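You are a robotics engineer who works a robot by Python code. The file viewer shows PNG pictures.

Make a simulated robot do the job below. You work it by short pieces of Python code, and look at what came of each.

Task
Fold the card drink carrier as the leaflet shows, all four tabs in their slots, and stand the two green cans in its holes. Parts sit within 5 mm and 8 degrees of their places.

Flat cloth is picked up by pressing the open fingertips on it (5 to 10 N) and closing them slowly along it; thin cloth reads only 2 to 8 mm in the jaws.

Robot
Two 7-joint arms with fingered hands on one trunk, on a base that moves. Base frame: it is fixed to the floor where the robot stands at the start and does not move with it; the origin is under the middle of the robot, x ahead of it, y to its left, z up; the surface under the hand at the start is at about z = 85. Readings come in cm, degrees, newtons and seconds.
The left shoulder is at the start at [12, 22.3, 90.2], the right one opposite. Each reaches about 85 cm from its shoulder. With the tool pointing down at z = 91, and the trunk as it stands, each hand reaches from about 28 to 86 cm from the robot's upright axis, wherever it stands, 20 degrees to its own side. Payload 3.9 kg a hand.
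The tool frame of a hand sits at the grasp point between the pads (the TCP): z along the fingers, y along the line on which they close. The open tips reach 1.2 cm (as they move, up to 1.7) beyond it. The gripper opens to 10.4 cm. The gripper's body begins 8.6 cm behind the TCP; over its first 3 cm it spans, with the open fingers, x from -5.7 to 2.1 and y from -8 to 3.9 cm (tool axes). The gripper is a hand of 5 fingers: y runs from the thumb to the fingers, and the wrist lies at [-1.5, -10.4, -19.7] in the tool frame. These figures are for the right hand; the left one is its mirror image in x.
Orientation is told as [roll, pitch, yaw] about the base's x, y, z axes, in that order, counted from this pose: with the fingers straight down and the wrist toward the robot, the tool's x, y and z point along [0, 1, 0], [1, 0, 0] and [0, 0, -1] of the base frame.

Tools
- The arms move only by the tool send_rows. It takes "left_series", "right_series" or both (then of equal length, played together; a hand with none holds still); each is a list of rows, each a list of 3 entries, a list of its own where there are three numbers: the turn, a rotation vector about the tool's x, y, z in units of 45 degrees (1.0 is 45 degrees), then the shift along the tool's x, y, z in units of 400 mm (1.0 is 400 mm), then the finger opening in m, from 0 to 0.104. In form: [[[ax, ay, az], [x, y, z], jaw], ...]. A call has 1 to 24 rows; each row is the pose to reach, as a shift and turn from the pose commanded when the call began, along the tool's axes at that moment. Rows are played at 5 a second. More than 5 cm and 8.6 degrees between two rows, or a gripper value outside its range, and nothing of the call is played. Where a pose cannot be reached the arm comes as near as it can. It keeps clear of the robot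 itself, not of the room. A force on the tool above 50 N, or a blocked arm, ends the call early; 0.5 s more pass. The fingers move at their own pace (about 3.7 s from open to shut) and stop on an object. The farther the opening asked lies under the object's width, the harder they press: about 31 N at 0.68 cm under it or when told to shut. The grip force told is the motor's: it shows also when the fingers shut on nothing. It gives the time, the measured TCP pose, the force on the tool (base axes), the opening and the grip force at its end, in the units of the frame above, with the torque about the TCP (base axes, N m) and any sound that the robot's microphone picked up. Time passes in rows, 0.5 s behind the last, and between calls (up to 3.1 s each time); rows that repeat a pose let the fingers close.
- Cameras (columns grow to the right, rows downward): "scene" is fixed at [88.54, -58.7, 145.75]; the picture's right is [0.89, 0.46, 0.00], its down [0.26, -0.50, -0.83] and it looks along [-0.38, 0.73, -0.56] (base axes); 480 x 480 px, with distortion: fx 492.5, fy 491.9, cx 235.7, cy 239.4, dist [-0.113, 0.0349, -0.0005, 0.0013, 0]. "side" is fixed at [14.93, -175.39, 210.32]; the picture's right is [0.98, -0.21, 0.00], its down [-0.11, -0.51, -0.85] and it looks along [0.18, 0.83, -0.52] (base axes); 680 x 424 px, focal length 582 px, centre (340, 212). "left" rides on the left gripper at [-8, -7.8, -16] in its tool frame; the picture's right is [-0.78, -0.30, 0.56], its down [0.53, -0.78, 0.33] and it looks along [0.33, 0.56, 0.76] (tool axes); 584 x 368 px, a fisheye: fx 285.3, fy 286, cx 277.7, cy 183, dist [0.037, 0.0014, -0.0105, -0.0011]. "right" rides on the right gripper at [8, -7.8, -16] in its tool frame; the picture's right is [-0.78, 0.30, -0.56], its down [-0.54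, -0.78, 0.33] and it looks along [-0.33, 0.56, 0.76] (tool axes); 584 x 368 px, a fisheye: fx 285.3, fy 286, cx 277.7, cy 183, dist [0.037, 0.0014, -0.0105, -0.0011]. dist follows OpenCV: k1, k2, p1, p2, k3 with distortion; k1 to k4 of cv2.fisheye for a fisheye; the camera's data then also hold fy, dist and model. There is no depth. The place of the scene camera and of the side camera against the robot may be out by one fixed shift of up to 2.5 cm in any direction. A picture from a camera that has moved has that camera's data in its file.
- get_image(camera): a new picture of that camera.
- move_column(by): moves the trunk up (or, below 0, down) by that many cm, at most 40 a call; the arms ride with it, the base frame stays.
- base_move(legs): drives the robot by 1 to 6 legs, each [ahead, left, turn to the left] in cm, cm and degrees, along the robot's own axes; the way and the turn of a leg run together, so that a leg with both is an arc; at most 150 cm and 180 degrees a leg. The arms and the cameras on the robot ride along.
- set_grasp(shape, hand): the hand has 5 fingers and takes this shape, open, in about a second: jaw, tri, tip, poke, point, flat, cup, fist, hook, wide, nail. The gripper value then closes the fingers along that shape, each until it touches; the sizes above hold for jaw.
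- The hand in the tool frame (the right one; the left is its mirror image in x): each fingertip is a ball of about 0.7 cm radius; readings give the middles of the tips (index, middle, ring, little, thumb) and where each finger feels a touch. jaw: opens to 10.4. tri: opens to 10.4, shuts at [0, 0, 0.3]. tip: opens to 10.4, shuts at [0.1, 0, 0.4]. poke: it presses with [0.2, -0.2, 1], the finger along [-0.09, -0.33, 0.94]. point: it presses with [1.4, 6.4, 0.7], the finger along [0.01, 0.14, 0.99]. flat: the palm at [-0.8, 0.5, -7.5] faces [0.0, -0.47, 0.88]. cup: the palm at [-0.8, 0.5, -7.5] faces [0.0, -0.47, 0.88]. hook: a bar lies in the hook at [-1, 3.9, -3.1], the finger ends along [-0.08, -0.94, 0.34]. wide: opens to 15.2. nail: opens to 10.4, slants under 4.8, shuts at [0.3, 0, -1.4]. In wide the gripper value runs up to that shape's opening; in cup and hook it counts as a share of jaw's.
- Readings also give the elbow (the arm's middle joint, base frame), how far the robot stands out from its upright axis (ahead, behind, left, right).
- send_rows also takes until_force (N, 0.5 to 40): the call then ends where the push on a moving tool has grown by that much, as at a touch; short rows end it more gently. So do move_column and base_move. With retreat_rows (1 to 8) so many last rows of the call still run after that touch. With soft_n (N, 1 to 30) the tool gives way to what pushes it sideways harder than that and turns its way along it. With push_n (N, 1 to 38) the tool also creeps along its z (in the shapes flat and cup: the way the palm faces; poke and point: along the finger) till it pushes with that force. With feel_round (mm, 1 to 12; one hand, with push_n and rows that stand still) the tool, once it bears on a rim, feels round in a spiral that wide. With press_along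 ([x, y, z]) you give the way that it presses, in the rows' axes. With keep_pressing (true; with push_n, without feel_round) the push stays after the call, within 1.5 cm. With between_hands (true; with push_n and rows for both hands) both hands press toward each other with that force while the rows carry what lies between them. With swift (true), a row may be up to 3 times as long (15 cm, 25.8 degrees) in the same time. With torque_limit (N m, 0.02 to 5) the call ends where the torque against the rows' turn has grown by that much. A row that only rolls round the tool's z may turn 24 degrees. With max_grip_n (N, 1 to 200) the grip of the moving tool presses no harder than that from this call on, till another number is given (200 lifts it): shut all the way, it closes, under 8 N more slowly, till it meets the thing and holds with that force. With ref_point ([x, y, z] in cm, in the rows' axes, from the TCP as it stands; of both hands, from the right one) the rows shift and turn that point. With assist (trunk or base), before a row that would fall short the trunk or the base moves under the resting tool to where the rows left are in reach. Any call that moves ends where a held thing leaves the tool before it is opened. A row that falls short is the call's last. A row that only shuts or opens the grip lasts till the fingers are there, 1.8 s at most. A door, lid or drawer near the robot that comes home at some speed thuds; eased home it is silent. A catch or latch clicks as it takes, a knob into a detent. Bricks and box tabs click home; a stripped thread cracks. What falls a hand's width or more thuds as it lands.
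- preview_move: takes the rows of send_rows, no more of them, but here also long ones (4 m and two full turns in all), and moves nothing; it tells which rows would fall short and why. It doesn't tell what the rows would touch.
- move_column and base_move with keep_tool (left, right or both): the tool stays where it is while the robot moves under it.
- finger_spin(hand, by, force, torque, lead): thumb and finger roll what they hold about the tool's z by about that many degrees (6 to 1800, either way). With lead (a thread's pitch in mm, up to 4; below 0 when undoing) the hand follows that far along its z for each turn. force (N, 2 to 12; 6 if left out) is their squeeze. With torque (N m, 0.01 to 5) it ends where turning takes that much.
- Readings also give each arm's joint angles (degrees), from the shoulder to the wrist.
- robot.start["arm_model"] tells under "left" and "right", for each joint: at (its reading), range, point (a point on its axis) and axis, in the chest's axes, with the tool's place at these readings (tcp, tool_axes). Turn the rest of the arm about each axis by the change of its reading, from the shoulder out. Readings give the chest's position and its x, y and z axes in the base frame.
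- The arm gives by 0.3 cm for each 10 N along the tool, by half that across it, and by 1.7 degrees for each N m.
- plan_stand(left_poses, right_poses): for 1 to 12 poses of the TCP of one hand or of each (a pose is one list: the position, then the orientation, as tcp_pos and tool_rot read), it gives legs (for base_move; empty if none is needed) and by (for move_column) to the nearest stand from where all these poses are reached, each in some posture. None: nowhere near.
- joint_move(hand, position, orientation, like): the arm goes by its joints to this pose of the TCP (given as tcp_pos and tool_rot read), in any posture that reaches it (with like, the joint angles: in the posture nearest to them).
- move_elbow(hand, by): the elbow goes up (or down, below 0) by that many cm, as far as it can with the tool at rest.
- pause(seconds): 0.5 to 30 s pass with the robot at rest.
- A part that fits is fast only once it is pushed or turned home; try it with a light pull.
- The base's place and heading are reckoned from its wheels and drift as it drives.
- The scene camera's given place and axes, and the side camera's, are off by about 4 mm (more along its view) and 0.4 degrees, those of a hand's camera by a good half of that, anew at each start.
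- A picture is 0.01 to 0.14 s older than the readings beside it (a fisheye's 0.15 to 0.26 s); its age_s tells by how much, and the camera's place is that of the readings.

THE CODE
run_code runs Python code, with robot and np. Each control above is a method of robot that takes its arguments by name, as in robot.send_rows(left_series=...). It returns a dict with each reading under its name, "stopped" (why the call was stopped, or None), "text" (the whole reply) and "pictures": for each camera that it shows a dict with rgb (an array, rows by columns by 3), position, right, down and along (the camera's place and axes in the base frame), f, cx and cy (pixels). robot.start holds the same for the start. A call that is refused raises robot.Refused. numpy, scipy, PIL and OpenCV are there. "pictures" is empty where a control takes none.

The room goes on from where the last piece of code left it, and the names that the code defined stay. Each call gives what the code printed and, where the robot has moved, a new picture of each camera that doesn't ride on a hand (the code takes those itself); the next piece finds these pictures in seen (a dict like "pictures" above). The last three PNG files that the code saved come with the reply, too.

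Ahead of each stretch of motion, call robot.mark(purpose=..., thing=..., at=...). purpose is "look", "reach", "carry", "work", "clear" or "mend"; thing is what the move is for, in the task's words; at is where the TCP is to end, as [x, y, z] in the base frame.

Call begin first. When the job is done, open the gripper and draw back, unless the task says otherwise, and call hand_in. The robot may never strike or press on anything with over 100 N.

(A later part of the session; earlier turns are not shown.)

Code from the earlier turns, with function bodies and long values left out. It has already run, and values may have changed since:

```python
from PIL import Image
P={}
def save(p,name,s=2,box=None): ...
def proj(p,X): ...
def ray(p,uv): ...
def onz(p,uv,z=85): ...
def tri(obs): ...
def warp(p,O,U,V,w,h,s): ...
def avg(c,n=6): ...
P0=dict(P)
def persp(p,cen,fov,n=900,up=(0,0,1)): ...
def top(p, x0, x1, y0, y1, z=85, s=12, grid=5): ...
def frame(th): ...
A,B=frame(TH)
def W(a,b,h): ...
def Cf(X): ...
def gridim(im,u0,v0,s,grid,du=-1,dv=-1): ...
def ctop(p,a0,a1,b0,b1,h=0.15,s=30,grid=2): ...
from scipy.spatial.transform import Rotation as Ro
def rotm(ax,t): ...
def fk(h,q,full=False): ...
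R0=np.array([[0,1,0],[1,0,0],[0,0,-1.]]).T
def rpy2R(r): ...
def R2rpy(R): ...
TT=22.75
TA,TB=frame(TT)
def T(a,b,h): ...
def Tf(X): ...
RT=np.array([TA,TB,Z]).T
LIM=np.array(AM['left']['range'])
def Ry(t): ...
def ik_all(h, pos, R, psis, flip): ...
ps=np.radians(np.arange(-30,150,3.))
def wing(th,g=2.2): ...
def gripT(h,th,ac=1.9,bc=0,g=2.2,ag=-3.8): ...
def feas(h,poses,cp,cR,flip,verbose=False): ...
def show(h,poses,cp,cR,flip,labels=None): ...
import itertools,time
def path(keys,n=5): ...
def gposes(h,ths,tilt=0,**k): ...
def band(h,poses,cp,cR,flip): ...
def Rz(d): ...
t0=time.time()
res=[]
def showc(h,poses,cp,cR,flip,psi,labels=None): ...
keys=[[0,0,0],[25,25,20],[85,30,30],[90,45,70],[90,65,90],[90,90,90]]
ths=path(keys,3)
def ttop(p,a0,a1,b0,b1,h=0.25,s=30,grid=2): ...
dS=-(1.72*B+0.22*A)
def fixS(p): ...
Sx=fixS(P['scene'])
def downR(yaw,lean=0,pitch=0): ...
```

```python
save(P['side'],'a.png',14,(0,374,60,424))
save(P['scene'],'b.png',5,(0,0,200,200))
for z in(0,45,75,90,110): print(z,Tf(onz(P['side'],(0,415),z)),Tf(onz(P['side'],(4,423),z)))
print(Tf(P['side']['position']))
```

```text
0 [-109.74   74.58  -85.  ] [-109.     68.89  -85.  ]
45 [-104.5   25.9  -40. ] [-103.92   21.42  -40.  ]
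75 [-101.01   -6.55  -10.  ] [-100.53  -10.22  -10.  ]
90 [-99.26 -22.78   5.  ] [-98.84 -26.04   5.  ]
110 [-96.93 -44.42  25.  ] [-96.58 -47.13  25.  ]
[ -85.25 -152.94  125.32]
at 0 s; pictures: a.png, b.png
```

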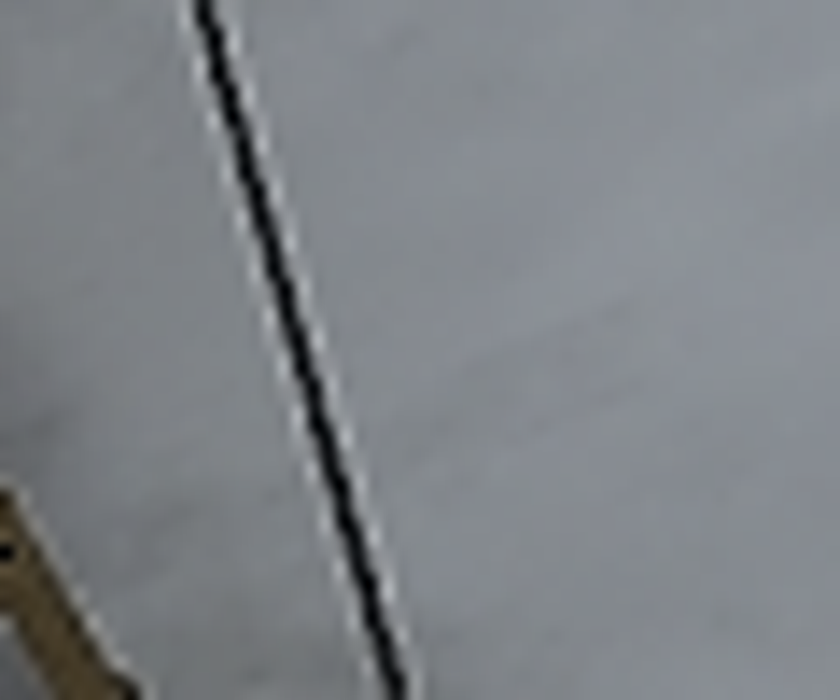

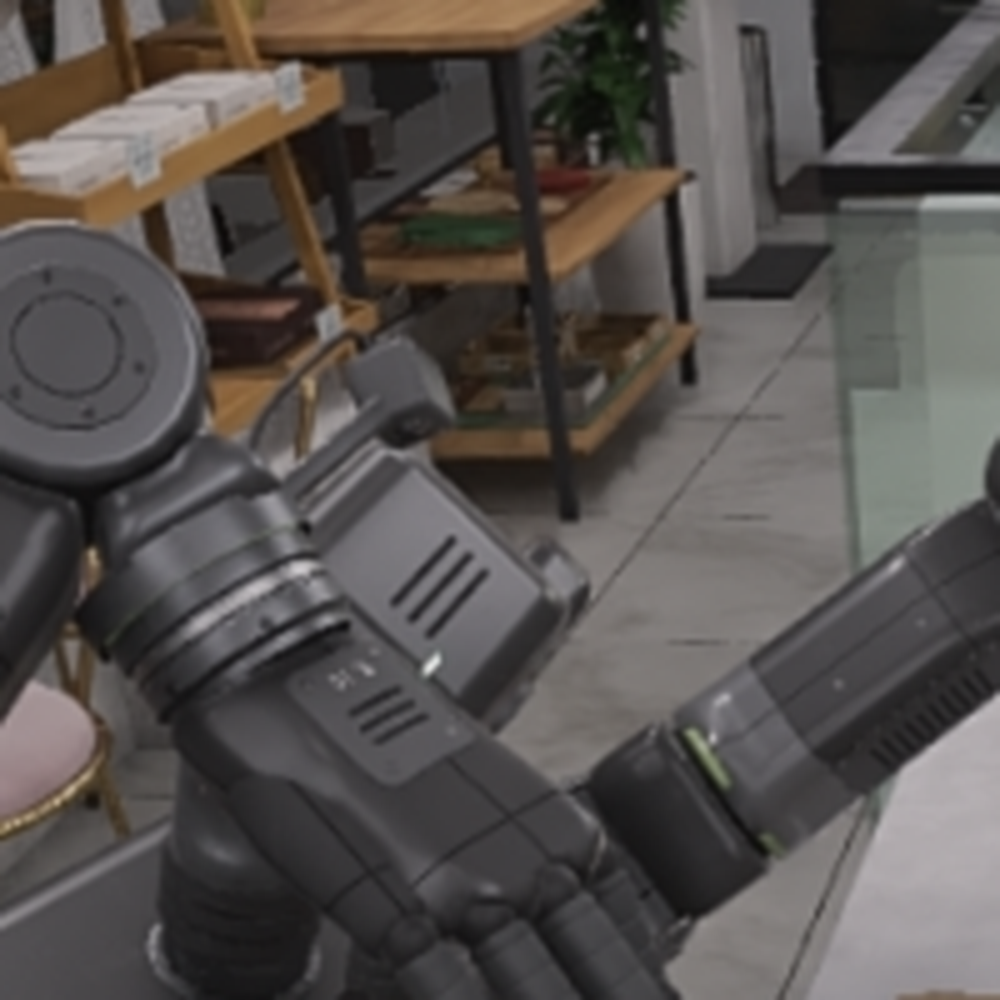

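```python
ST=dict(robot.start)
def upd(r,hs=('left','right')):
    ST.update({k:v for k,v in r.items() if k!='pictures'})
    if r.get('stopped'): print('STOPPED',r['stopped'])
    return r
robot.mark(purpose='reach',thing='card drink carrier',at=[53.7,27.9,118])
r=upd(robot.move_column(by=6)); print(r['text'])
r=upd(robot.move_column(by=26,keep_tool='both')); print(r['text'])
```

```text
clock: 1.3
left_tcp_pos: [53.74, 28.0, 117.92]
left_tool_rot: [-0.1, 0.3, 0.0]
left_contact_force: [-0.2, 0.5, 0.0]
left_moment: [-0.01, 0.0, 0.0]
left_opening: 10.36
left_gripper_force: 0.0
left_shape: jaw
left_fingertips: [[-0.54, 5.82, 0.27], [1.08, 5.88, 0.45], [2.78, 5.93, -0.04], [4.32, 5.68, -1.92], [0.0, -5.91, 0.21]]
left_joint angles: [137.4, 38.7, -59.0, 72.7, 77.0, -115.1, 30.0]
left_elbow: [30.62, 41.37, 113.02]
right_tcp_pos: [45.01, -16.39, 114.98]
right_tool_rot: [0.0, 0.1, -0.1]
right_contact_force: [-0.3, -0.1, 1.0]
right_moment: [0.05, 0.0, 0.02]
right_opening: 10.38
right_gripper_force: 0.1
right_shape: jaw
right_fingertips: [[0.63, 5.8, 0.26], [-1.12, 5.93, 0.44], [-2.73, 5.92, 0.0], [-4.3, 5.74, -1.85], [-0.05, -5.89, 0.2]]
right_joint angles: [143.1, 37.3, -65.2, 96.2, -86.5, 114.8, -120.2]
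right_elbow: [29.55, -40.66, 115.13]
trunk travel left (down, up): [-11.4, 27.7]
robot x, y, heading: [-0.13, -0.06, -0.1]
stands out: [61.4, 44.2, 49.2, 48.4]
chest position: [4.96, 0.02, 99.01]
chest axes: [[0.9629, -0.0001, -0.27], [0.0, 1.0, -0.0004], [0.27, 0.0004, 0.9629]]
clock: 5.7
left_tcp_pos: [53.65, 27.76, 117.96]
left_tool_rot: [0.0, 0.1, 0.0]
left_contact_force: [-1.0, -0.2, 0.2]
left_moment: [-0.01, -0.03, 0.02]
left_opening: 10.36
left_gripper_force: 0.1
left_shape: jaw
left_fingertips: [[-0.54, 5.82, 0.27], [1.08, 5.88, 0.45], [2.78, 5.93, -0.04], [4.32, 5.68, -1.92], [0.0, -5.91, 0.21]]
left_joint angles: [91.8, 54.4, -70.5, 98.4, 68.9, -83.1, 41.9]
left_elbow: [21.45, 47.74, 127.07]
right_tcp_pos: [44.9, -16.43, 115.08]
right_tool_rot: [-0.1, 0.2, -0.1]
right_contact_force: [0.6, -0.2, -0.1]
right_moment: [0.02, 0.02, 0.03]
right_opening: 10.38
right_gripper_force: 0.0
right_shape: jaw
right_fingertips: [[0.63, 5.8, 0.26], [-1.12, 5.93, 0.44], [-2.73, 5.92, 0.0], [-4.3, 5.74, -1.85], [-0.05, -5.89, 0.2]]
right_joint angles: [101.7, 49.5, -85.7, 120.8, -111.8, 85.4, -108.5]
right_elbow: [23.36, -45.94, 130.24]
trunk travel left (down, up): [-37.4, 1.7]
robot x, y, heading: [-0.12, -0.06, -0.1]
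stands out: [61.3, 31.6, 55.4, 52.4]
chest position: [-2.7, 0.11, 125.81]
chest axes: [[1.0, 0.0, -0.0035], [0.0, 1.0, -0.0004], [0.0035, 0.0004, 1.0]]
at 6 s; pictures: scene, side
```

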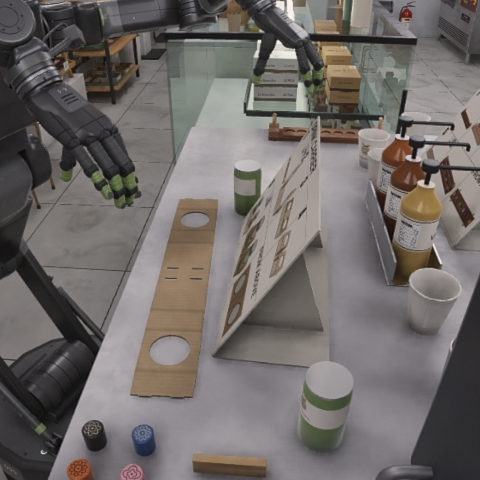

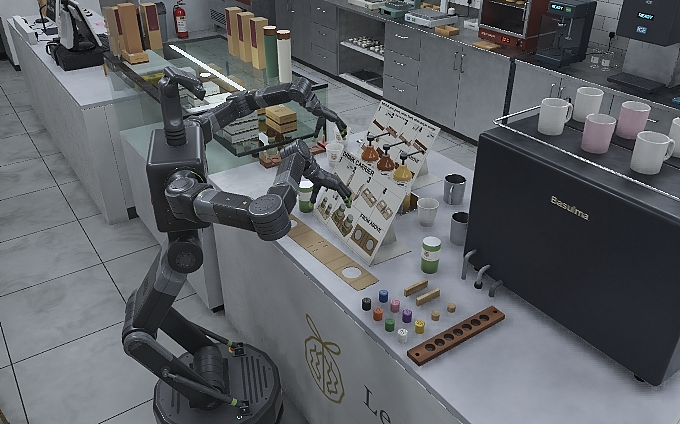

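```python
P1={c:avg(c,4) for c in P}
def chest(): return np.array(ST['chest position']),Ro.from_matrix(np.array(ST['chest axes']).T).as_matrix()
def meas(h): return np.array(ST[h+'_tcp_pos'],float),rpy2R(ST[h+'_tool_rot'])
def rows(ref,poses,jaw):
    p0,R_0=ref; out=[]
    jaw=np.broadcast_to(jaw,(len(poses),))
    for (p,R),j in zip(poses,jaw):
        out.append([(Ro.from_matrix(R_0.T@R).as_rotvec(degrees=True)/45).tolist(),(R_0.T@(p-p0)/40).tolist(),float(j)/100])
    return out
cp,cR=chest()
for d in(46,50,54,58):
    c=np.array([-d,0,40.8]); po=gposes('right',path(keys,3),25,ac=1.4,ag=-4.1)
    if d==50: showc('right',po,c,np.eye(3),1,24,path(keys,3))
    q,el=ik_all('right',po[0][0]-c,po[0][1],np.radians([21.]),1); q0=np.array(ST['right_joint angles'])
    pre=[fk('right',q0+(q[0]-q0)*s) for s in np.linspace(0,1,9)[1:-1]]
    al=[(cp+cR@p,cR@R) for p,R in pre+[(p-c,R) for p,R in po]]
    try: print(d,robot.preview_move(right_series=rows(meas('right'),al,3))['text'])
    except Exception as e: print(d,e)
save(P1['left'],'a.png');save(P1['right'],'b.png')
```

```text
46 right hand would fall short: row 4, 5, 6, 7, 8, 9, 10, 11, 12, 13, 14, 15, 16, 17, 18, 19, 20, 21, 22, 23 (row 4: joint 4 at its end (1 is at the shoulder); short by 5.3 cm and 166.0 degrees; another posture of the arm reaches the last pose; with assist the robot looks for a place from which the rows are in reach)
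right fingertips at the last pose, as now bent (base frame): [[40.3, 4.2, 87.4], [41.2, 4.3, 88.9], [41.5, 4.3, 90.6], [40.4, 4.1, 92.8], [40.5, -7.5, 88.0]]
[0 0 0]            -3   19  -26  107  150   66   62 ++##########################++++........
[8 8 7]             0   18  -35  105  132   78   55 +#################################++....
[17 17 13]          4   17  -41  100  115   85   45 +##############################++++.....
[25 25 20]          5   15  -45   94   98   88   34 +############################++.........
[45 27 23]          7   14  -48   89   81   87   19 #############################++.........
[65 28 27]          7   13  -49   85   65   81    5 ################################+++.....
[85 30 30]          7   12  -49   81   50   72   -7 ######################################++
[87 35 43]          4   15  -43   85   37   59  -12 ########################################
[88 40 57]          0   16  -36   90   22   43  -16 +#######################################
[90 45 70]         -1   18  -32   97    4   27  -14 +#######################################
[90 52 77]         -2   18  -30  101  -14   17   -5 +#######################################
[90 58 83]         -1   19  -30  105  -58   10   29 ++######################################
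[90 65 90]          0   19  -31  108 -124   13   86 ++####################...+##############
[90 73 90]          0   19  -33  109 -145   17  100 ++###################....+..+###########
[90 82 90]          1   19  -35  109 -158   23  106 ++#################+.......+...+########
[90 90 90]          3   18  -37  109 -166   29  109 ++#############+++..........+++....+####
50 right hand would fall short: row 4, 5, 6, 7, 8, 9, 10, 11, 12, 13, 14, 15, 16, 17, 18, 19, 20, 21, 22, 23 (row 4: joint 4 at its end (1 is at the shoulder); short by 5.4 cm and 160.0 degrees; another posture of the arm reaches the last pose; with assist the robot looks for a place from which the rows are in reach)
right fingertips at the last pose, as now bent (base frame): [[44.3, 4.2, 87.4], [45.2, 4.3, 88.9], [45.5, 4.3, 90.6], [44.4, 4.1, 92.8], [44.5, -7.5, 88.0]]
54 right hand would fall short: row 4, 5, 6, 7, 8, 9, 10, 11, 12, 13, 14, 15, 16, 17, 18, 19, 20, 21, 22, 23 (row 4: joint 4 at its end (1 is at the shoulder); short by 5.4 cm and 154.0 degrees; another posture of the arm reaches the last pose; with assist the robot looks for a place from which the rows are in reach)
right fingertips at the last pose, as now bent (base frame): [[48.3, 4.3, 87.4], [49.2, 4.4, 88.9], [49.5, 4.4, 90.6], [48.4, 4.2, 92.8], [48.5, -7.4, 88.0]]
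58 right hand would fall short: row 4, 5, 6, 7, 8, 9, 10, 11, 12, 13, 14, 15, 16, 17, 18, 19, 20, 21, 22, 23 (row 4: joint 4 at its end (1 is at the shoulder); short by 5.3 cm and 146.0 degrees; another posture of the arm reaches the last pose; with assist the robot looks for a place from which the rows are in reach)
right fingertips at the last pose, as now bent (base frame): [[52.3, 4.3, 87.4], [53.2, 4.4, 88.9], [53.5, 4.4, 90.6], [52.4, 4.2, 92.8], [52.5, -7.4, 88.0]]
at 6 s; pictures: scene, side, a.png, b.png
```

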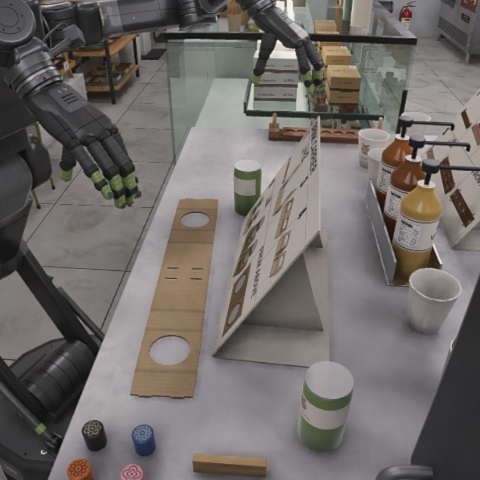

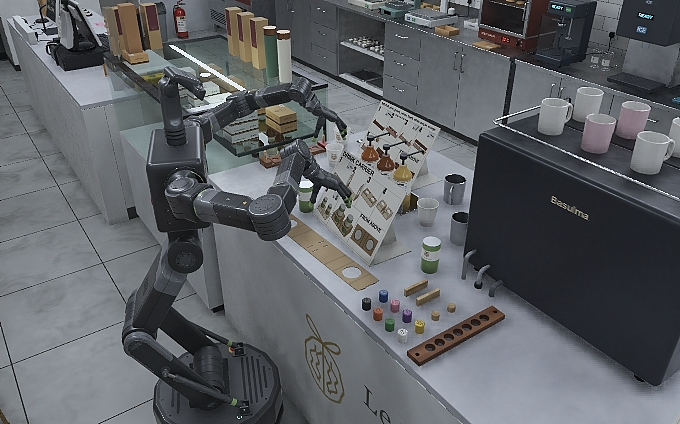

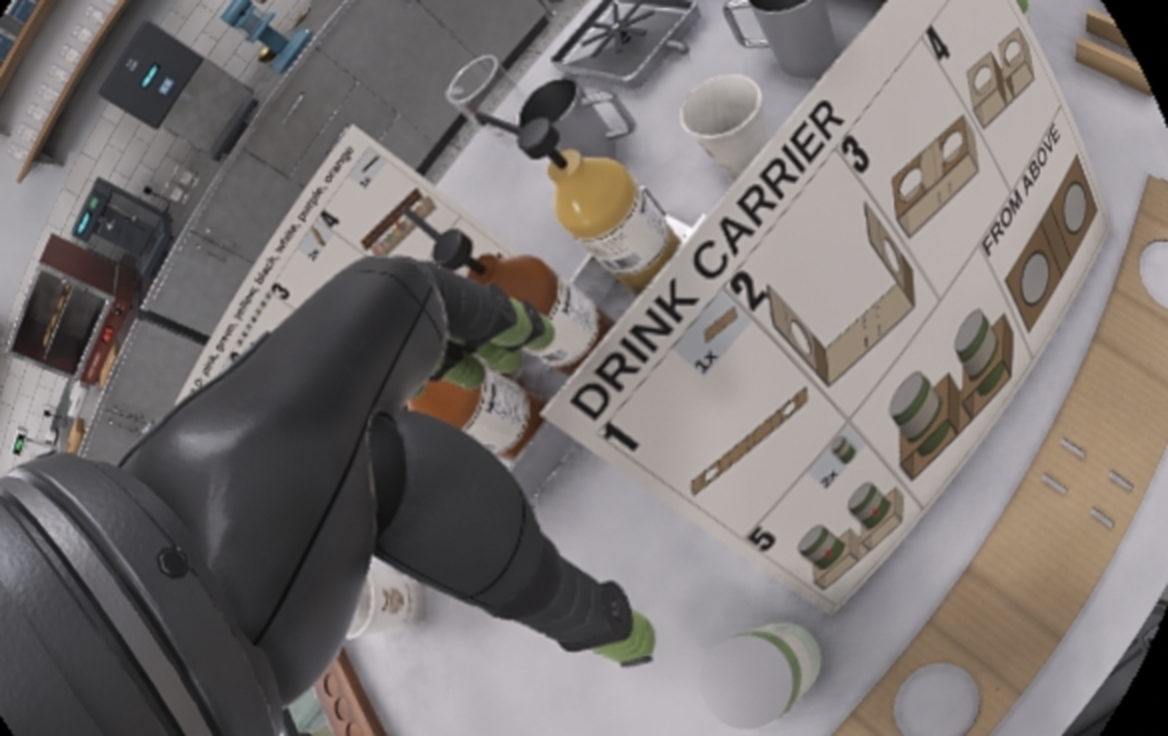

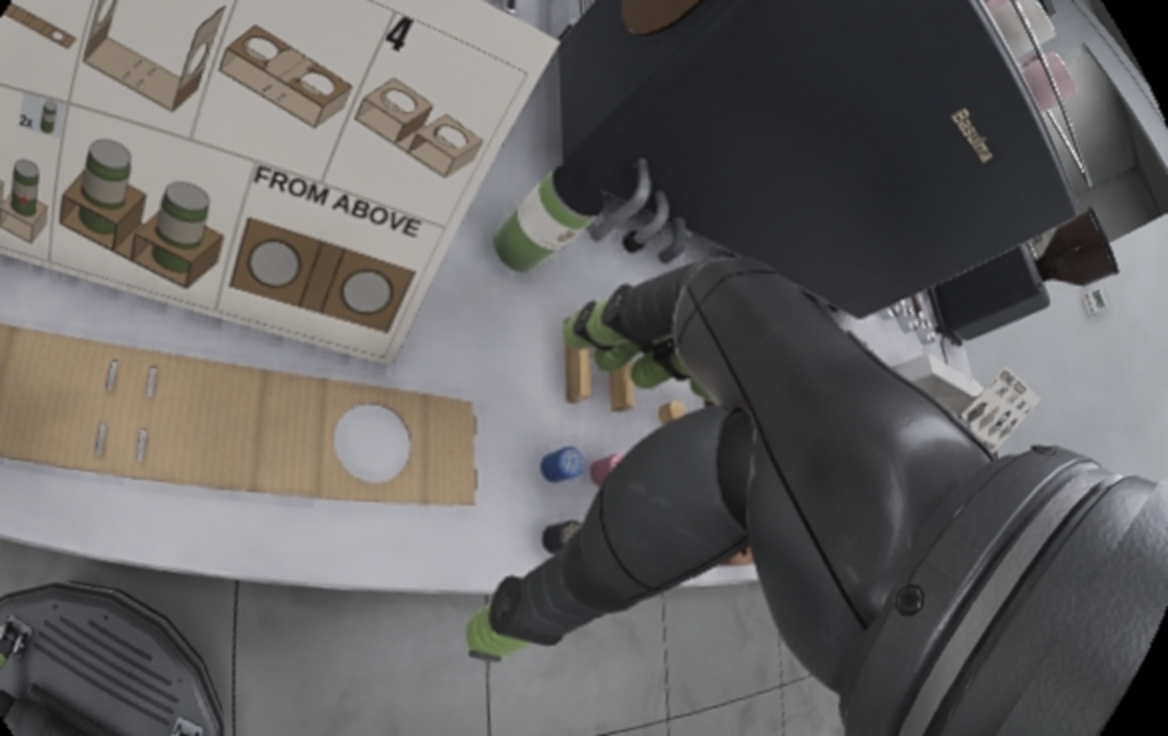

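```python
for tilt in(25,30,35):
  po=gposes('right',path(keys,3),tilt,ac=1.4,ag=-4.1)
  for ch in(40.8,):
    for d in(50,54,58,62,66):
      s=''
      for bb in(0,6,12):
        c=np.array([-d,bb,ch]); 
        q0,_=ik_all('right',po[0][0]-c,po[0][1],np.radians([10.,25,40]),1);q1,_=ik_all('right',po[-1][0]-c,po[-1][1],np.radians([10.,25,40]),1)
        s+=' | %s %s %s'%(q0[:,4].round().astype(int),((q1[:,4])%360-360).round().astype(int),q1[1,5].round())
      print(tilt,d,s)
```

```text
25 50  | [147 150 154] [-156 -168 -183] 29.0 | [156 156 158] [-139 -146 -160] 30.0 | [167 165 164] [-125 -126 -132] 36.0
25 54  | [149 153 157] [-151 -160 -173] 29.0 | [157 158 160] [-136 -141 -152] 31.0 | [166 166 166] [-125 -125 -128] 37.0
25 58  | [150 154 159] [-146 -152 -164] 28.0 | [157 159 163] [-134 -136 -144] 31.0 | [165 166 168] [-124 -122 -123] 37.0
25 62  | [151 156 161] [-141 -145 -154] 27.0 | [157 160 164] [-131 -131 -135] 31.0 | [165 166 169] [-123 -119 -117] 36.0
25 66  | [151 156 163] [-136 -137 -143] 26.0 | [157 161 166] [-128 -125 -125] 30.0 | [164 167 170] [-120 -115 -110] 35.0
30 50  | [144 148 154] [-156 -163 -173] 36.0 | [150 152 156] [-142 -146 -155] 37.0 | [160 159 161] [-130 -130 -134] 42.0
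30 54  | [145 150 156] [-151 -157 -165] 35.0 | [151 154 158] [-140 -142 -149] 37.0 | [159 160 163] [-129 -128 -130] 42.0
30 58  | [146 152 158] [-148 -151 -158] 35.0 | [152 156 160] [-137 -138 -142] 37.0 | [159 161 164] [-128 -126 -126] 42.0
30 62  | [147 153 160] [-144 -145 -149] 34.0 | [152 157 162] [-135 -133 -135] 37.0 | [158 161 166] [-127 -123 -120] 41.0
30 66  | [146 154 161] [-139 -138 -140] 32.0 | [151 157 163] [-132 -128 -127] 36.0 | [157 162 167] [-125 -119 -114] 40.0
35 50  | [141 147 154] [-155 -159 -166] 42.0 | [146 150 155] [-143 -145 -151] 43.0 | [154 155 158] [-133 -132 -134] 48.0
35 54  | [142 149 156] [-151 -154 -159] 41.0 | [147 152 157] [-141 -142 -145] 44.0 | [153 156 160] [-132 -130 -130] 48.0
35 58  | [143 150 158] [-148 -149 -152] 41.0 | [147 153 159] [-139 -138 -139] 43.0 | [153 157 162] [-131 -128 -126] 47.0
35 62  | [143 151 159] [-145 -144 -145] 39.0 | [147 154 161] [-137 -134 -133] 42.0 | [153 158 163] [-130 -125 -122] 47.0
35 66  | [143 151 160] [-141 -138 -137] 37.0 | [147 154 162] [-134 -130 -126] 41.0 | [152 158 164] [-128 -122 -116] 45.0
at 6 s; pictures: none, as the robot has not moved
```

```python
def leg_to(xy,hd):
    x,y,h=ST['robot x, y, heading']; th=np.radians(hd-h)
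    d=Rz(-h)[:2,:2]@(np.asarray(xy[:2])-[x,y])
    if abs(th)>1e-3: d=np.linalg.solve(np.array([[np.sin(th),-(1-np.cos(th))],[1-np.cos(th),np.sin(th)]])/th,d)
    return [float(d[0]),float(d[1]),float(hd-h)]
goal=T(-53.4,0,0); lg=leg_to(goal,TT); print(goal,lg)
robot.mark(purpose='reach',thing='card drink carrier',at=T(0.3,27.8,33).tolist())
r=upd(robot.base_move(legs=[lg])); print(r['text'])
P2={c:avg(c,4) for c in P}
Image.fromarray(np.vstack([ttop(P2['right'],-3,22,-36,34,s=20),ttop(P2['left'],-3,22,-36,34,s=20)])).save('a.png')
```

```text
[-14.84 -22.03  85.  ] [-18.870979110757617, -18.772514073519055, 22.85]
clock: 8.2
left_tcp_pos: [24.31, 24.26, 118.08]
left_tool_rot: [-0.1, 0.1, 22.1]
left_contact_force: [0.7, 0.7, 0.1]
left_moment: [-0.01, -0.01, 0.02]
left_opening: 10.36
left_gripper_force: 0.1
left_shape: jaw
left_fingertips: [[-0.54, 5.82, 0.27], [1.08, 5.88, 0.45], [2.78, 5.93, -0.04], [4.32, 5.68, -1.92], [0.0, -5.91, 0.21]]
left_joint angles: [91.9, 54.4, -70.5, 98.2, 69.0, -83.1, 41.7]
left_elbow: [-12.94, 30.99, 127.02]
right_tcp_pos: [32.71, -20.11, 115.11]
right_tool_rot: [0.1, 0.2, 22.0]
right_contact_force: [0.2, -0.8, 0.3]
right_moment: [0.0, 0.02, -0.01]
right_opening: 10.38
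right_gripper_force: 0.0
right_shape: jaw
right_fingertips: [[0.63, 5.8, 0.26], [-1.12, 5.93, 0.44], [-2.73, 5.92, 0.0], [-4.3, 5.74, -1.85], [-0.05, -5.89, 0.2]]
right_joint angles: [101.8, 49.5, -85.7, 120.6, -111.6, 85.5, -108.7]
right_elbow: [23.81, -55.68, 130.63]
trunk travel left (down, up): [-37.2, 1.9]
robot x, y, heading: [-15.1, -21.55, 21.9]
stands out: [61.3, 31.7, 55.3, 52.4]
chest position: [-17.49, -22.56, 125.79]
chest axes: [[0.9275, 0.3737, -0.0032], [-0.3737, 0.9275, -0.0002], [0.0029, 0.0014, 1.0]]
at 8 s; pictures: scene, side, a.png
```

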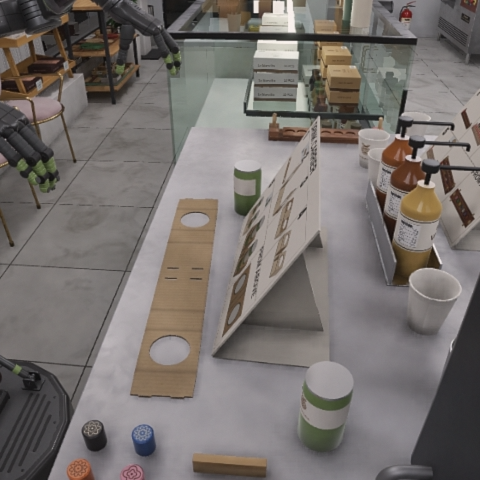

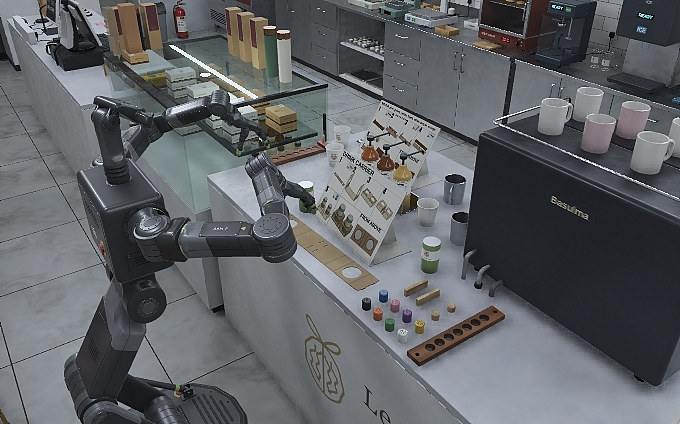

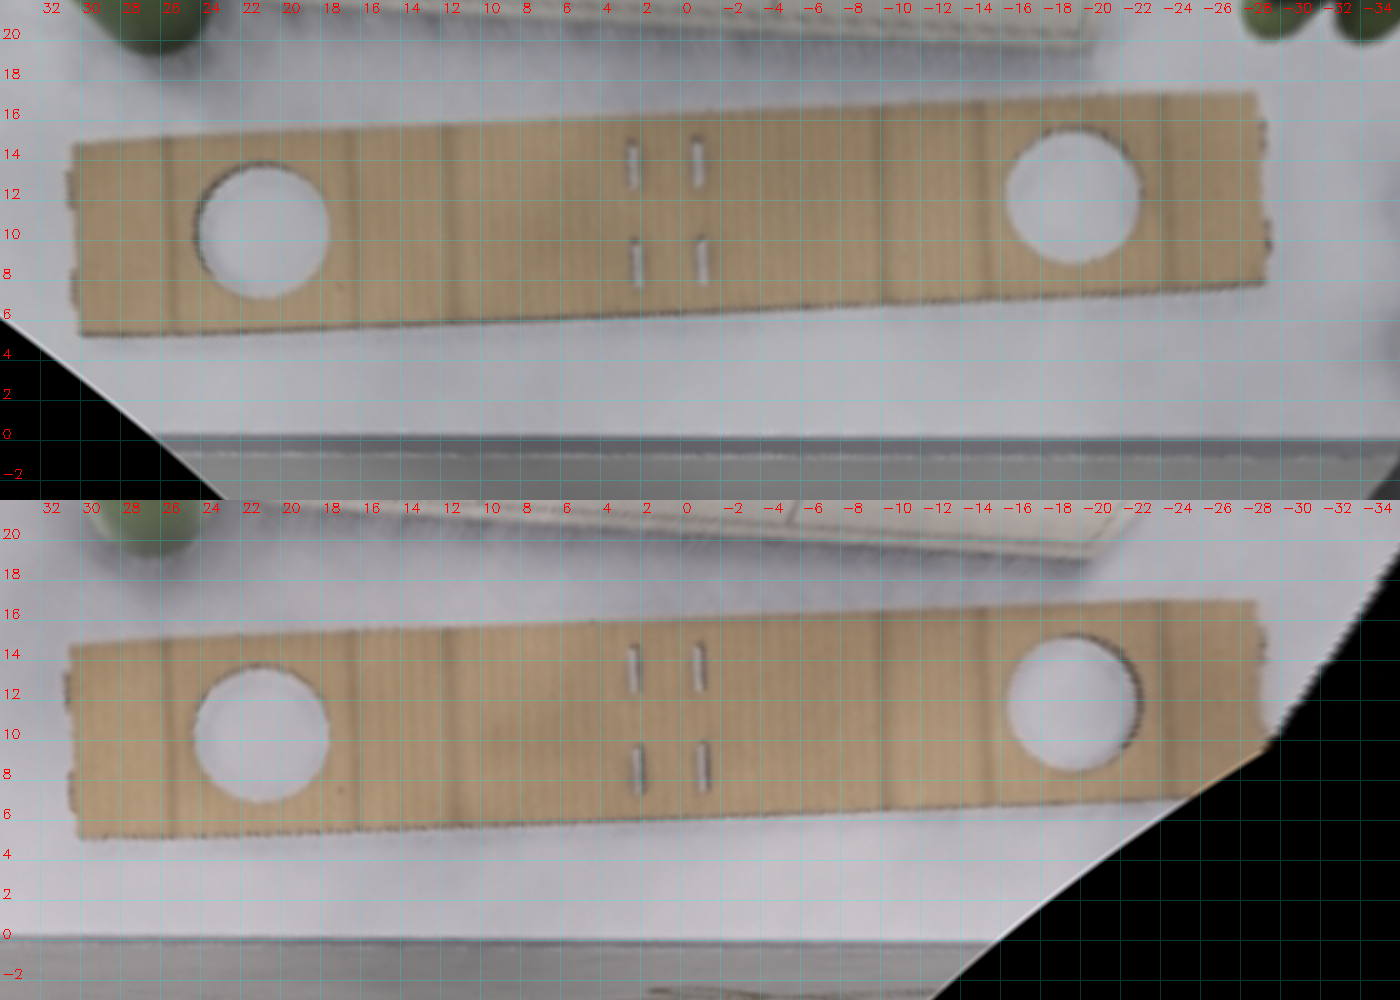

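```python
CC=T(11.15,0.62,0); TH=TT+2.3; A,B=frame(TH)
Image.fromarray(np.vstack([ctop(P2['right'],-6,6,-32,3,0.25,42,1),ctop(P2['left'],-6,6,-3,32,0.25,42,1)])).save('a.png')
from scipy.ndimage import gaussian_filter1d as gf
def prof(p,a0,a1,h=0.25,s=40):
    im=warp(p,W(a1,33,h),-B,-A,66,a1-a0,s).astype(float).mean(0); return 33-np.arange(len(im))/s,im
for nm,p in(('r2',P2['right']),('l2',P2['left']),('r0',P0['right']),('r1',P1['right']),('l0',P0['left'])):
    b,im=prof(p,-4.5,4.5); g=im.sum(1); d=gf(g,4)-gf(g,16); o=[]
    for c in(25,15.8,10.8,-10.8,-15.8,-25):
        m=abs(b-c)<0.6; o.append(b[m][d[m].argmin()])
    print(nm,'creases',np.array(o))
    b,im=prof(p,-1,1); g=(im[:,0]-im[:,2]); d=abs(gf(g,2,order=1)); o=[]
    for c in(29.7,23.8,17,-17,-23.8,-29.7):
        m=abs(b-c)<0.6; o.append(b[m][d[m].argmax()])
    print('   edges',np.array(o))
    b,im=prof(p,-3,-2); g=(im[:,0]-im[:,2]); d=abs(gf(g,2,order=1)); o=[]
    for c in(30,-30):
        m=abs(b-c)<0.6; o.append(b[m][d[m].argmax()])
    for c in(1.6,-1.6):
        m=abs(b-c)<0.6; o.append(b[m][gf(g,5)[m].argmin()])
    print('   tabs slots',np.array(o))
```

```text
r2 creases [ 24.85  15.73  10.82 -10.67 -15.8  -25.02]
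   edges [ 29.62  23.6   17.02 -16.95 -23.65 -29.67]
   tabs slots [ 29.88 -30.     1.65  -1.6 ]
l2 creases [ 24.93  15.73  10.77 -10.75 -15.83 -25.  ]
   edges [ 29.75  23.7   17.   -17.   -23.58 -29.62]
   tabs slots [ 30.   -29.83   1.6   -1.65]
r0 creases [ 25.57  16.4   10.23 -10.92 -16.02 -25.3 ]
   edges [ 30.27  24.4   17.57 -17.17 -23.83 -30.  ]
   tabs slots [ 30.57 -30.12   1.45  -1.83]
r1 creases [ 25.57  16.4   10.43 -11.08 -16.17 -25.4 ]
   edges [ 30.27  24.4   17.57 -17.35 -24.05 -30.05]
   tabs slots [ 30.57 -30.38   1.25  -2.  ]
l0 creases [ 25.4   15.68  10.73 -10.88 -15.9  -25.05]
   edges [ 30.27  24.4   16.98 -16.42 -23.2  -29.1 ]
   tabs slots [ 30.57 -29.42   1.52  -1.73]
at 8 s; pictures: a.png
```

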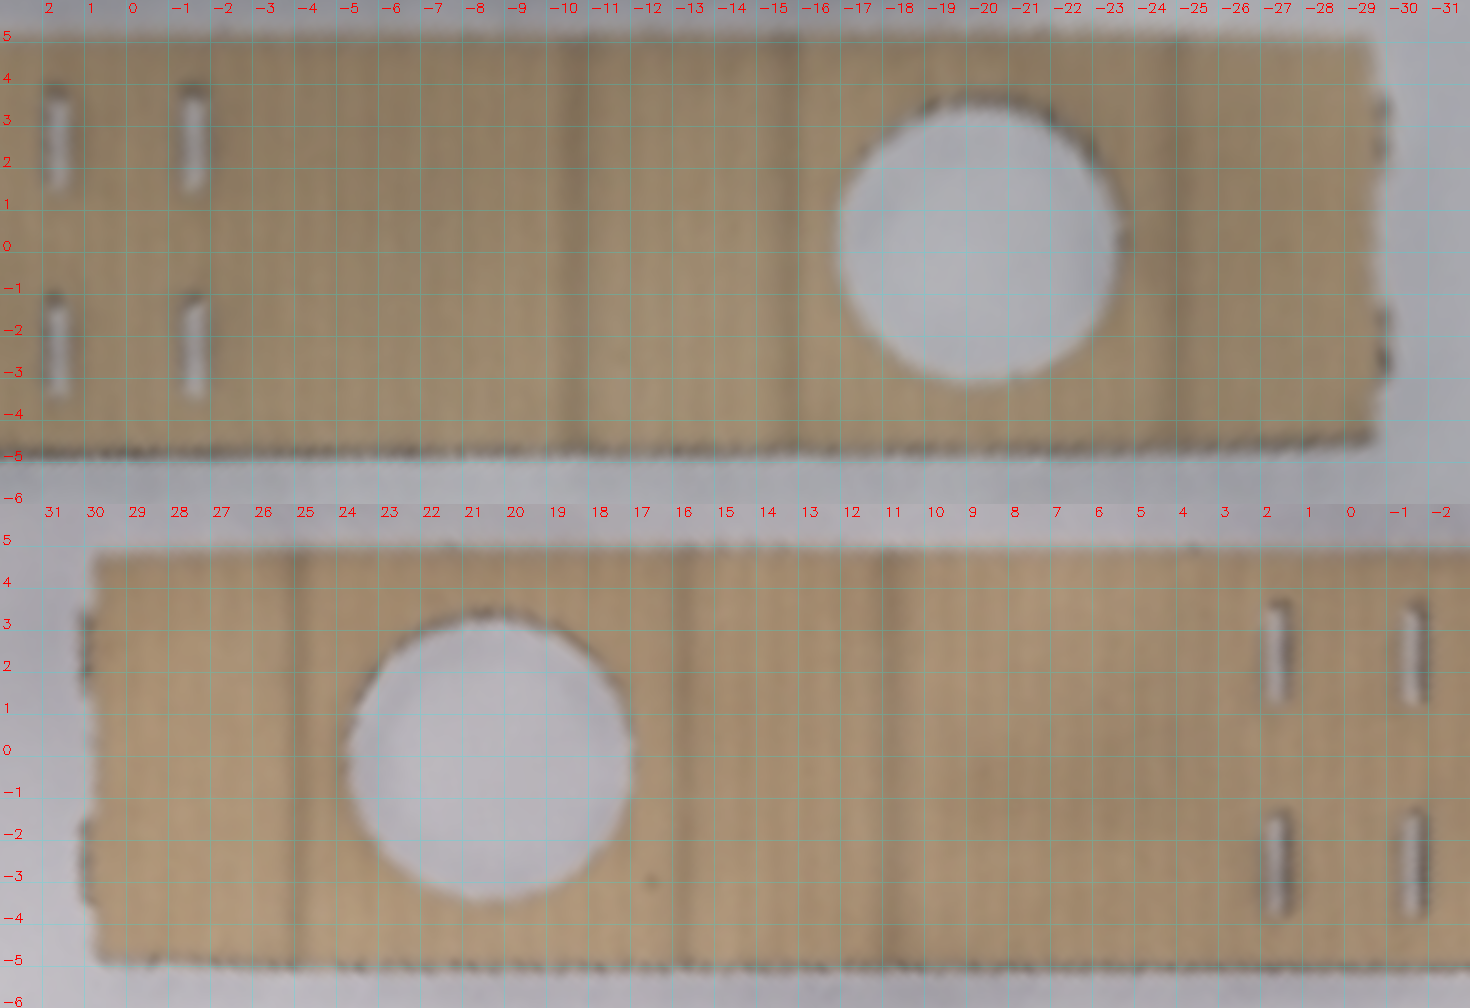

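```python
from scipy.spatial.transform import Slerp
from scipy.interpolate import PchipInterpolator
S1,L1,L2,L3=10.76,5.0,9.16,4.72
CMD={h:meas(h) for h in('left','right')}
def TW(p,R): return T(*p),RT@R
def ang(Ra,Rb): return np.degrees(Ro.from_matrix(Ra.T@Rb).magnitude())
def interp(start,wps,step=4.0,rstep=7.5,ease=True,nmin=1):
    al=[start]+list(wps)
    c=np.r_[0,np.cumsum([max(np.linalg.norm(b[0]-a[0])/step,ang(a[1],b[1])/rstep,1e-3) for a,b in zip(al,al[1:])])]
    fp=PchipInterpolator(c,np.array([Tf(a[0]) for a in al])); fr=Slerp(c,Ro.from_matrix([a[1] for a in al]))
    n=max(int(np.ceil(c[-1])),nmin)
    while True:
        s=np.linspace(0,1,n+1)
        if ease: s=0.5*s+0.5*(3*s**2-2*s**3)
        s=np.clip(s*c[-1],0,c[-1])
        po=[(T(*fp(x)),fr(x).as_matrix()) for x in s]
        if all(np.linalg.norm(b[0]-a[0])<=step*1.15 and ang(a[1],b[1])<=min(rstep*1.1,8.4) for a,b in zip(po,po[1:])): return po[1:]
        n+=1
def brief(h):
    p,R=meas(h)
    print(h,'T',Tf(p),'err',(p-CMD[h][0])@RT,'%.1fdeg'%ang(R,CMD[h][1]),'F',np.array(ST[h+'_contact_force'])@RT,'M',np.array(ST[h+'_moment'])@RT,'open',ST[h+'_opening'],ST[h+'_gripper_force'],'q',np.round(ST[h+'_joint angles']).astype(int))
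STD=set(robot.start.keys())
def extra(r):
    for l in r['text'].split('\n'):
        if l.split(':')[0] not in STD: print('  >',l)
def play(h,poses,jaw,quiet=False,**kw):
    jaw=np.broadcast_to(jaw,(len(poses),))
    for i in range(0,len(poses),24):
        ch=poses[i:i+24]
        r=upd(robot.send_rows(**{h+'_series':rows(CMD[h],ch,jaw[i:i+24])},**kw)); extra(r)
        if r['stopped'] or 'push_n' in kw or 'soft_n' in kw:
            CMD[h]=meas(h)
            if r['stopped']: break
        else: CMD[h]=ch[-1]
    if not quiet: brief(h)
    return r
def prev(h,poses,jaw=3):
    if len(poses)>24: poses=[poses[i] for i in np.linspace(0,len(poses)-1,24).round().astype(int)]
    t=robot.preview_move(**{h+'_series':rows(CMD[h],poses,jaw)})['text'].split('\n')[0]; print(t); return 'short' not in t
def tips(h):
    p,R=meas(h); return Tf(p+np.array(ST[h+'_fingertips'])@R.T)
RL=RT@downR(-60,20)
pl=W(2.0,7.3,0)
po=interp(CMD['left'],[(pl+[0,0,9]-1.5*TA+1.5*TB,RL),(pl+[0,0,3.5],RL)])
print(len(po))
if prev('left',po+[(pl+[0,0,1.5],RL)]):
    robot.mark(purpose='reach',thing='card drink carrier',at=(pl+[0,0,1.8]).tolist())
    r=play('left',po,np.linspace(10,4.6,len(po)))
    print(ST['left_fingertips']);print(tips('left'))
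    save(avg('left',2),'a.png')
```

```text
12
every row is in reach
  > left joints allow a turn about the tool's z of: [30.0, 0.0]
left T [12.94  8.07  3.67] err [0.09 0.08 0.17] 0.0deg F [-1.43 -0.05 -1.2 ] M [-0.02  0.01  0.02] open 4.48 0.0 q [ 69  17 -82  52  73 -37 -31]
[[-0.59, 3.01, 0.4], [1.13, 3.0, 0.42], [2.71, 3.15, 0.03], [4.22, 3.33, -1.15], [-0.04, -3.04, 0.35]]
[[14.08  5.25  3.09]
 [15.48  6.07  3.66]
 [16.73  6.62  4.57]
 [17.7   6.97  6.19]
 [11.49 10.74  3.33]]
at 12 s; pictures: scene, side, a.png
```

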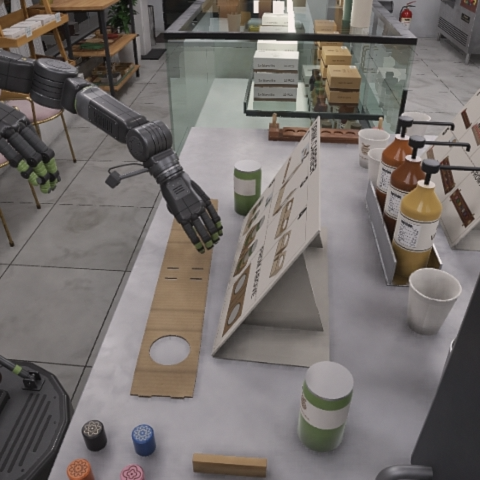

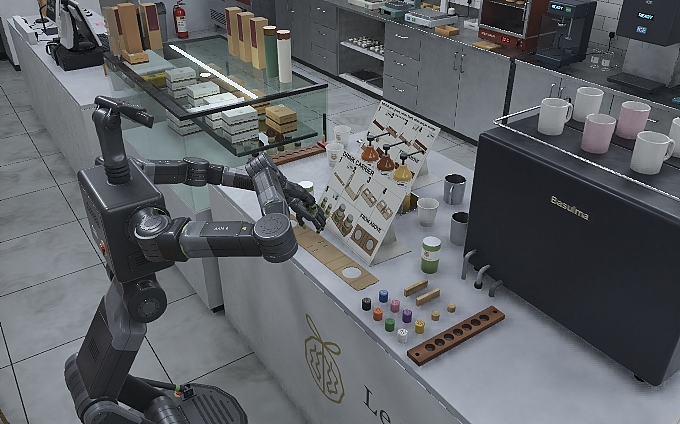

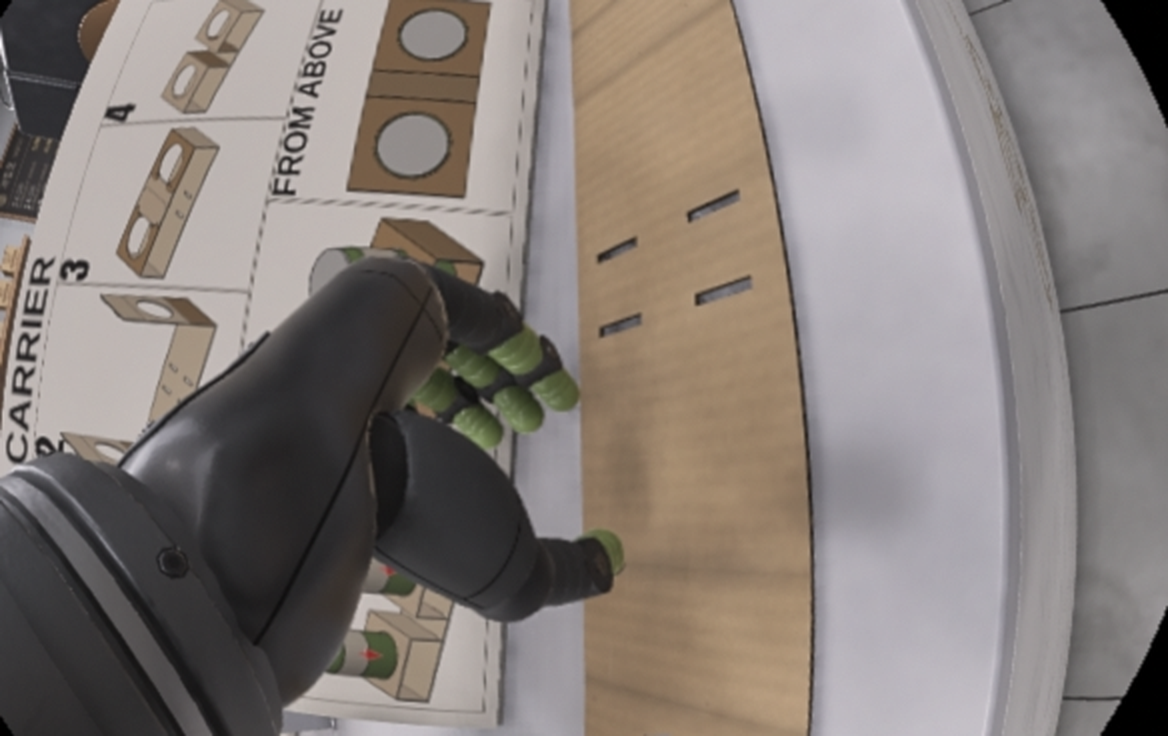

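```python
PL3=avg('left',4)
tp=tips('left'); d=tp[0]-tp[4]; ax=np.cross(d,[0,0,1]); an=np.arcsin(-d[2]/np.linalg.norm(d))
RL=rotm(RT@ax,an)@CMD['left'][1]
p=CMD['left'][0]+0.45*TA; 
po=[(p+[0,0,-0.9],RL),(p+[0,0,-1.6],RL)]+[(p+[0,0,-1.6-0.2*i],RL) for i in range(1,9)]
r=play('left',po,4.6,until_force=4)
print(r['text']);print(tips('left'))
PL4=avg('left',4)
Image.fromarray(np.vstack([ttop(PL3,-3,18,-14,16,s=30,grid=1),ttop(PL4,-3,18,-14,16,s=30,grid=1)])).save('a.png')
```

```text
STOPPED stopped in row 6 (left hand): the force on the tool changed by as much as was asked; the commanded pose now lies on the row's line, as far along as the tool got
  > left_touch: [-, -, -, -, [-0.34, -3.54, 1.15]]
  > left joints allow a turn about the tool's z of: [20.0, 0.0]
  > stopped in row 6 (left hand): the force on the tool changed by as much as was asked; the commanded pose now lies on the row's line, as far along as the tool got
left T [13.21  8.02  1.74] err [0. 0. 0.] 0.0deg F [-0.24  0.21  1.2 ] M [0.05 0.03 0.03] open 4.68 0.0 q [ 66  16 -80  48  75 -33 -36]
clock: 13.8
left_tcp_pos: [43.49, 11.13, 86.74]
left_tool_rot: [19.8, -2.2, -37.1]
left_contact_force: [-0.3, 0.1, 1.2]
left_moment: [0.03, 0.05, 0.03]
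left_opening: 4.68
left_gripper_force: 0.0
left_shape: jaw
left_fingertips: [[-0.59, 3.01, 0.4], [1.13, 3.0, 0.42], [2.71, 3.15, 0.03], [4.22, 3.33, -1.15], [-0.04, -3.04, 0.35]]
left_touch: [-, -, -, -, [-0.34, -3.54, 1.15]]
left_joint angles: [65.9, 16.2, -80.3, 48.4, 75.0, -33.4, -35.7]
left_elbow: [2.07, 17.28, 112.91]
right_tcp_pos: [32.78, -20.12, 115.17]
right_tool_rot: [0.1, 0.3, 22.0]
right_contact_force: [-0.4, 0.4, 0.2]
right_moment: [0.01, 0.01, 0.02]
right_opening: 10.38
right_gripper_force: 0.1
right_shape: jaw
right_fingertips: [[0.63, 5.8, 0.26], [-1.12, 5.93, 0.44], [-2.73, 5.92, 0.0], [-4.3, 5.74, -1.85], [-0.05, -5.89, 0.2]]
right_joint angles: [101.8, 49.5, -85.6, 120.8, -111.6, 85.5, -108.5]
right_elbow: [23.88, -55.52, 130.55]
left joints allow a turn about the tool's z of: [20.0, 0.0]
trunk travel left (down, up): [-37.2, 1.9]
robot x, y, heading: [-15.09, -21.54, 21.9]
stands out: [72.3, 31.6, 36.7, 52.6]
chest position: [-17.53, -22.7, 125.78]
chest axes: [[0.9275, 0.3737, -0.0039], [-0.3737, 0.9275, 0.0007], [0.0038, 0.0008, 1.0]]
stopped in row 6 (left hand): the force on the tool changed by as much as was asked; the commanded pose now lies on the row's line, as far along as the tool got
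[[14.37  5.19  1.28]
 [15.76  6.03  1.84]
 [16.99  6.61  2.75]
 [17.93  7.03  4.38]
 [11.76 10.68  1.28]]
at 14 s; pictures: scene, side, a.png
```

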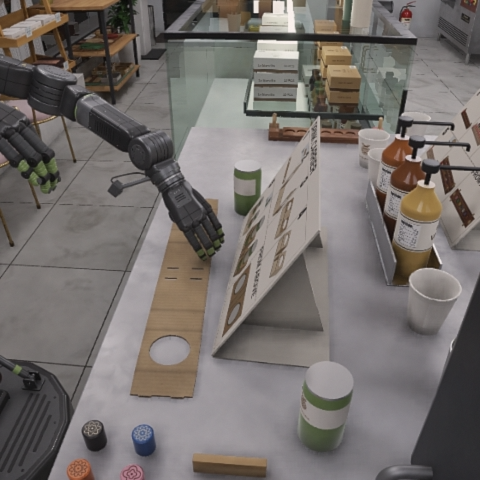

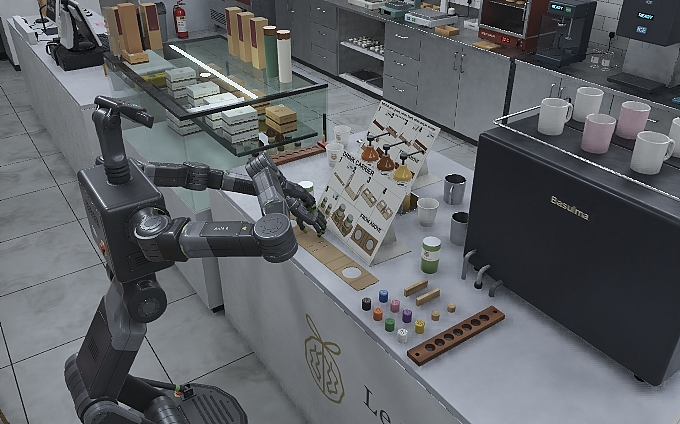

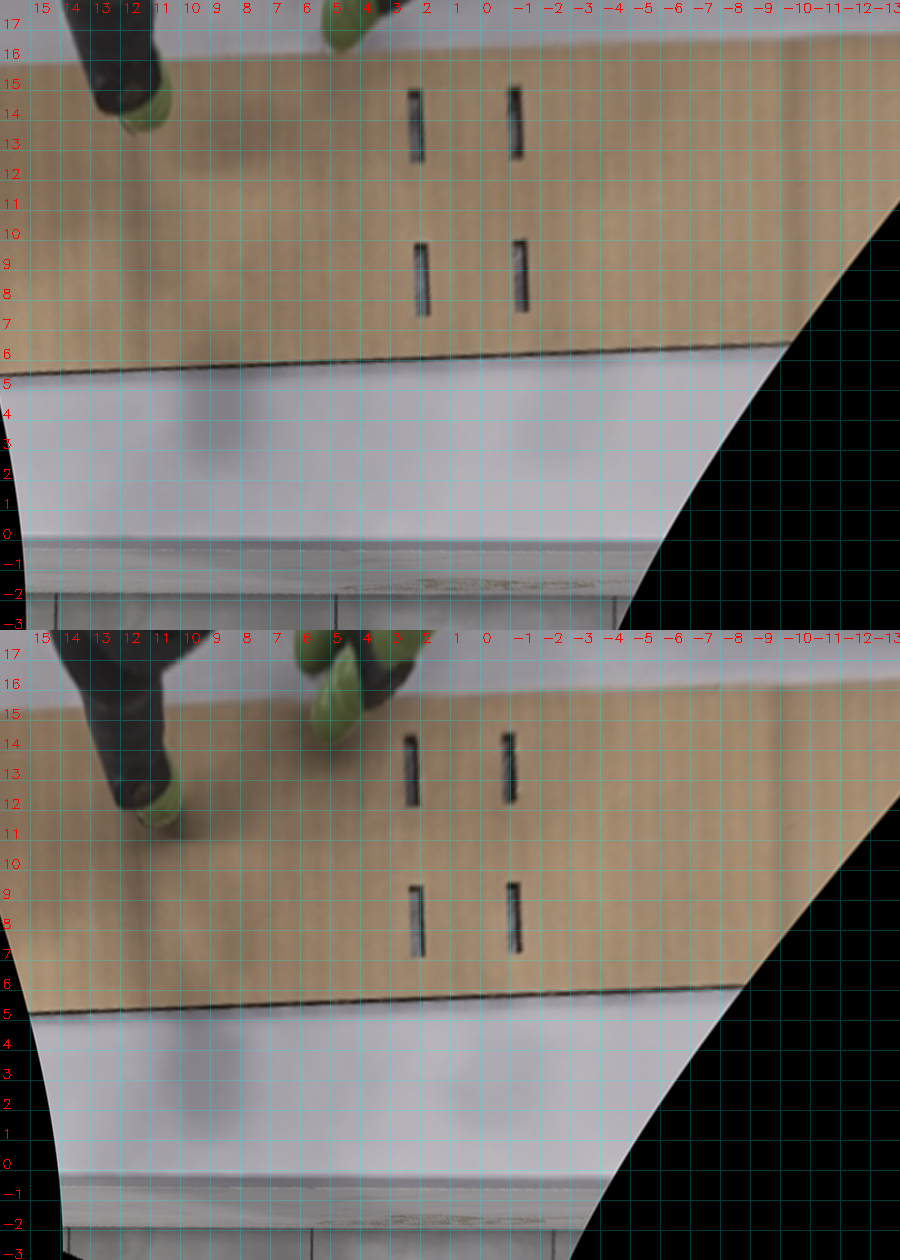

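```python
def camtool(h,p):
    q,R=meas(h); return R.T@(p['position']-q), R.T@p['along']
print(camtool('left',PL4))
RL=rotm(RT@ax,-np.radians(1.5))@RL
p=CMD['left'][0]
robot.mark(purpose='work',thing='card drink carrier',at=(p+[0,0,-0.2]).tolist())
dn=lambda h:(CMD[h][1].T@np.array([0,0,-1.])).tolist()
r=play('left',[(p+[0,0,-0.1],RL)]*3,4.6,push_n=8,press_along=dn('left'),keep_pressing=True)
print(ST['left_fingertips']);print(tips('left'))
PL5=avg('left',4);print(camtool('left',PL5))
Image.fromarray(np.vstack([ttop(PL5,-3,18,-14,16,s=30,grid=1)])).save('a.png')
save(PL5,'b.png',6,(220,140,380,320))
```

```text
(array([ -8.16,  -7.83, -15.8 ]), array([0.33, 0.56, 0.76]))
  > left_mean force: [-0.31, -0.15, 7.23]
  > left_still pressing with: 8
  > left_touch: [[-0.94, 3.22, 1.16], -, -, -, -]
  > right_mean force: [-0.23, 0.37, -0.21]
  > left joints allow a turn about the tool's z of: [20.0, 0.0]
left T [13.42  7.88  1.64] err [0. 0. 0.] 0.0deg F [-0.48 -0.88  7.5 ] M [-0.21 -0.07 -0.06] open 4.59 0.0 q [ 66  15 -80  47  76 -34 -38]
[[-0.44, 3.04, 0.35], [1.13, 3.0, 0.42], [2.71, 3.15, 0.03], [4.22, 3.33, -1.15], [-0.04, -3.04, 0.35]]
[[14.66  5.08  1.23]
 [15.94  5.86  1.7 ]
 [17.18  6.41  2.61]
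 [18.14  6.79  4.23]
 [12.   10.56  1.23]]
(array([ -8.09,  -7.74, -16.07]), array([0.34, 0.56, 0.76]))
at 15 s; pictures: scene, side, a.png, b.png
```

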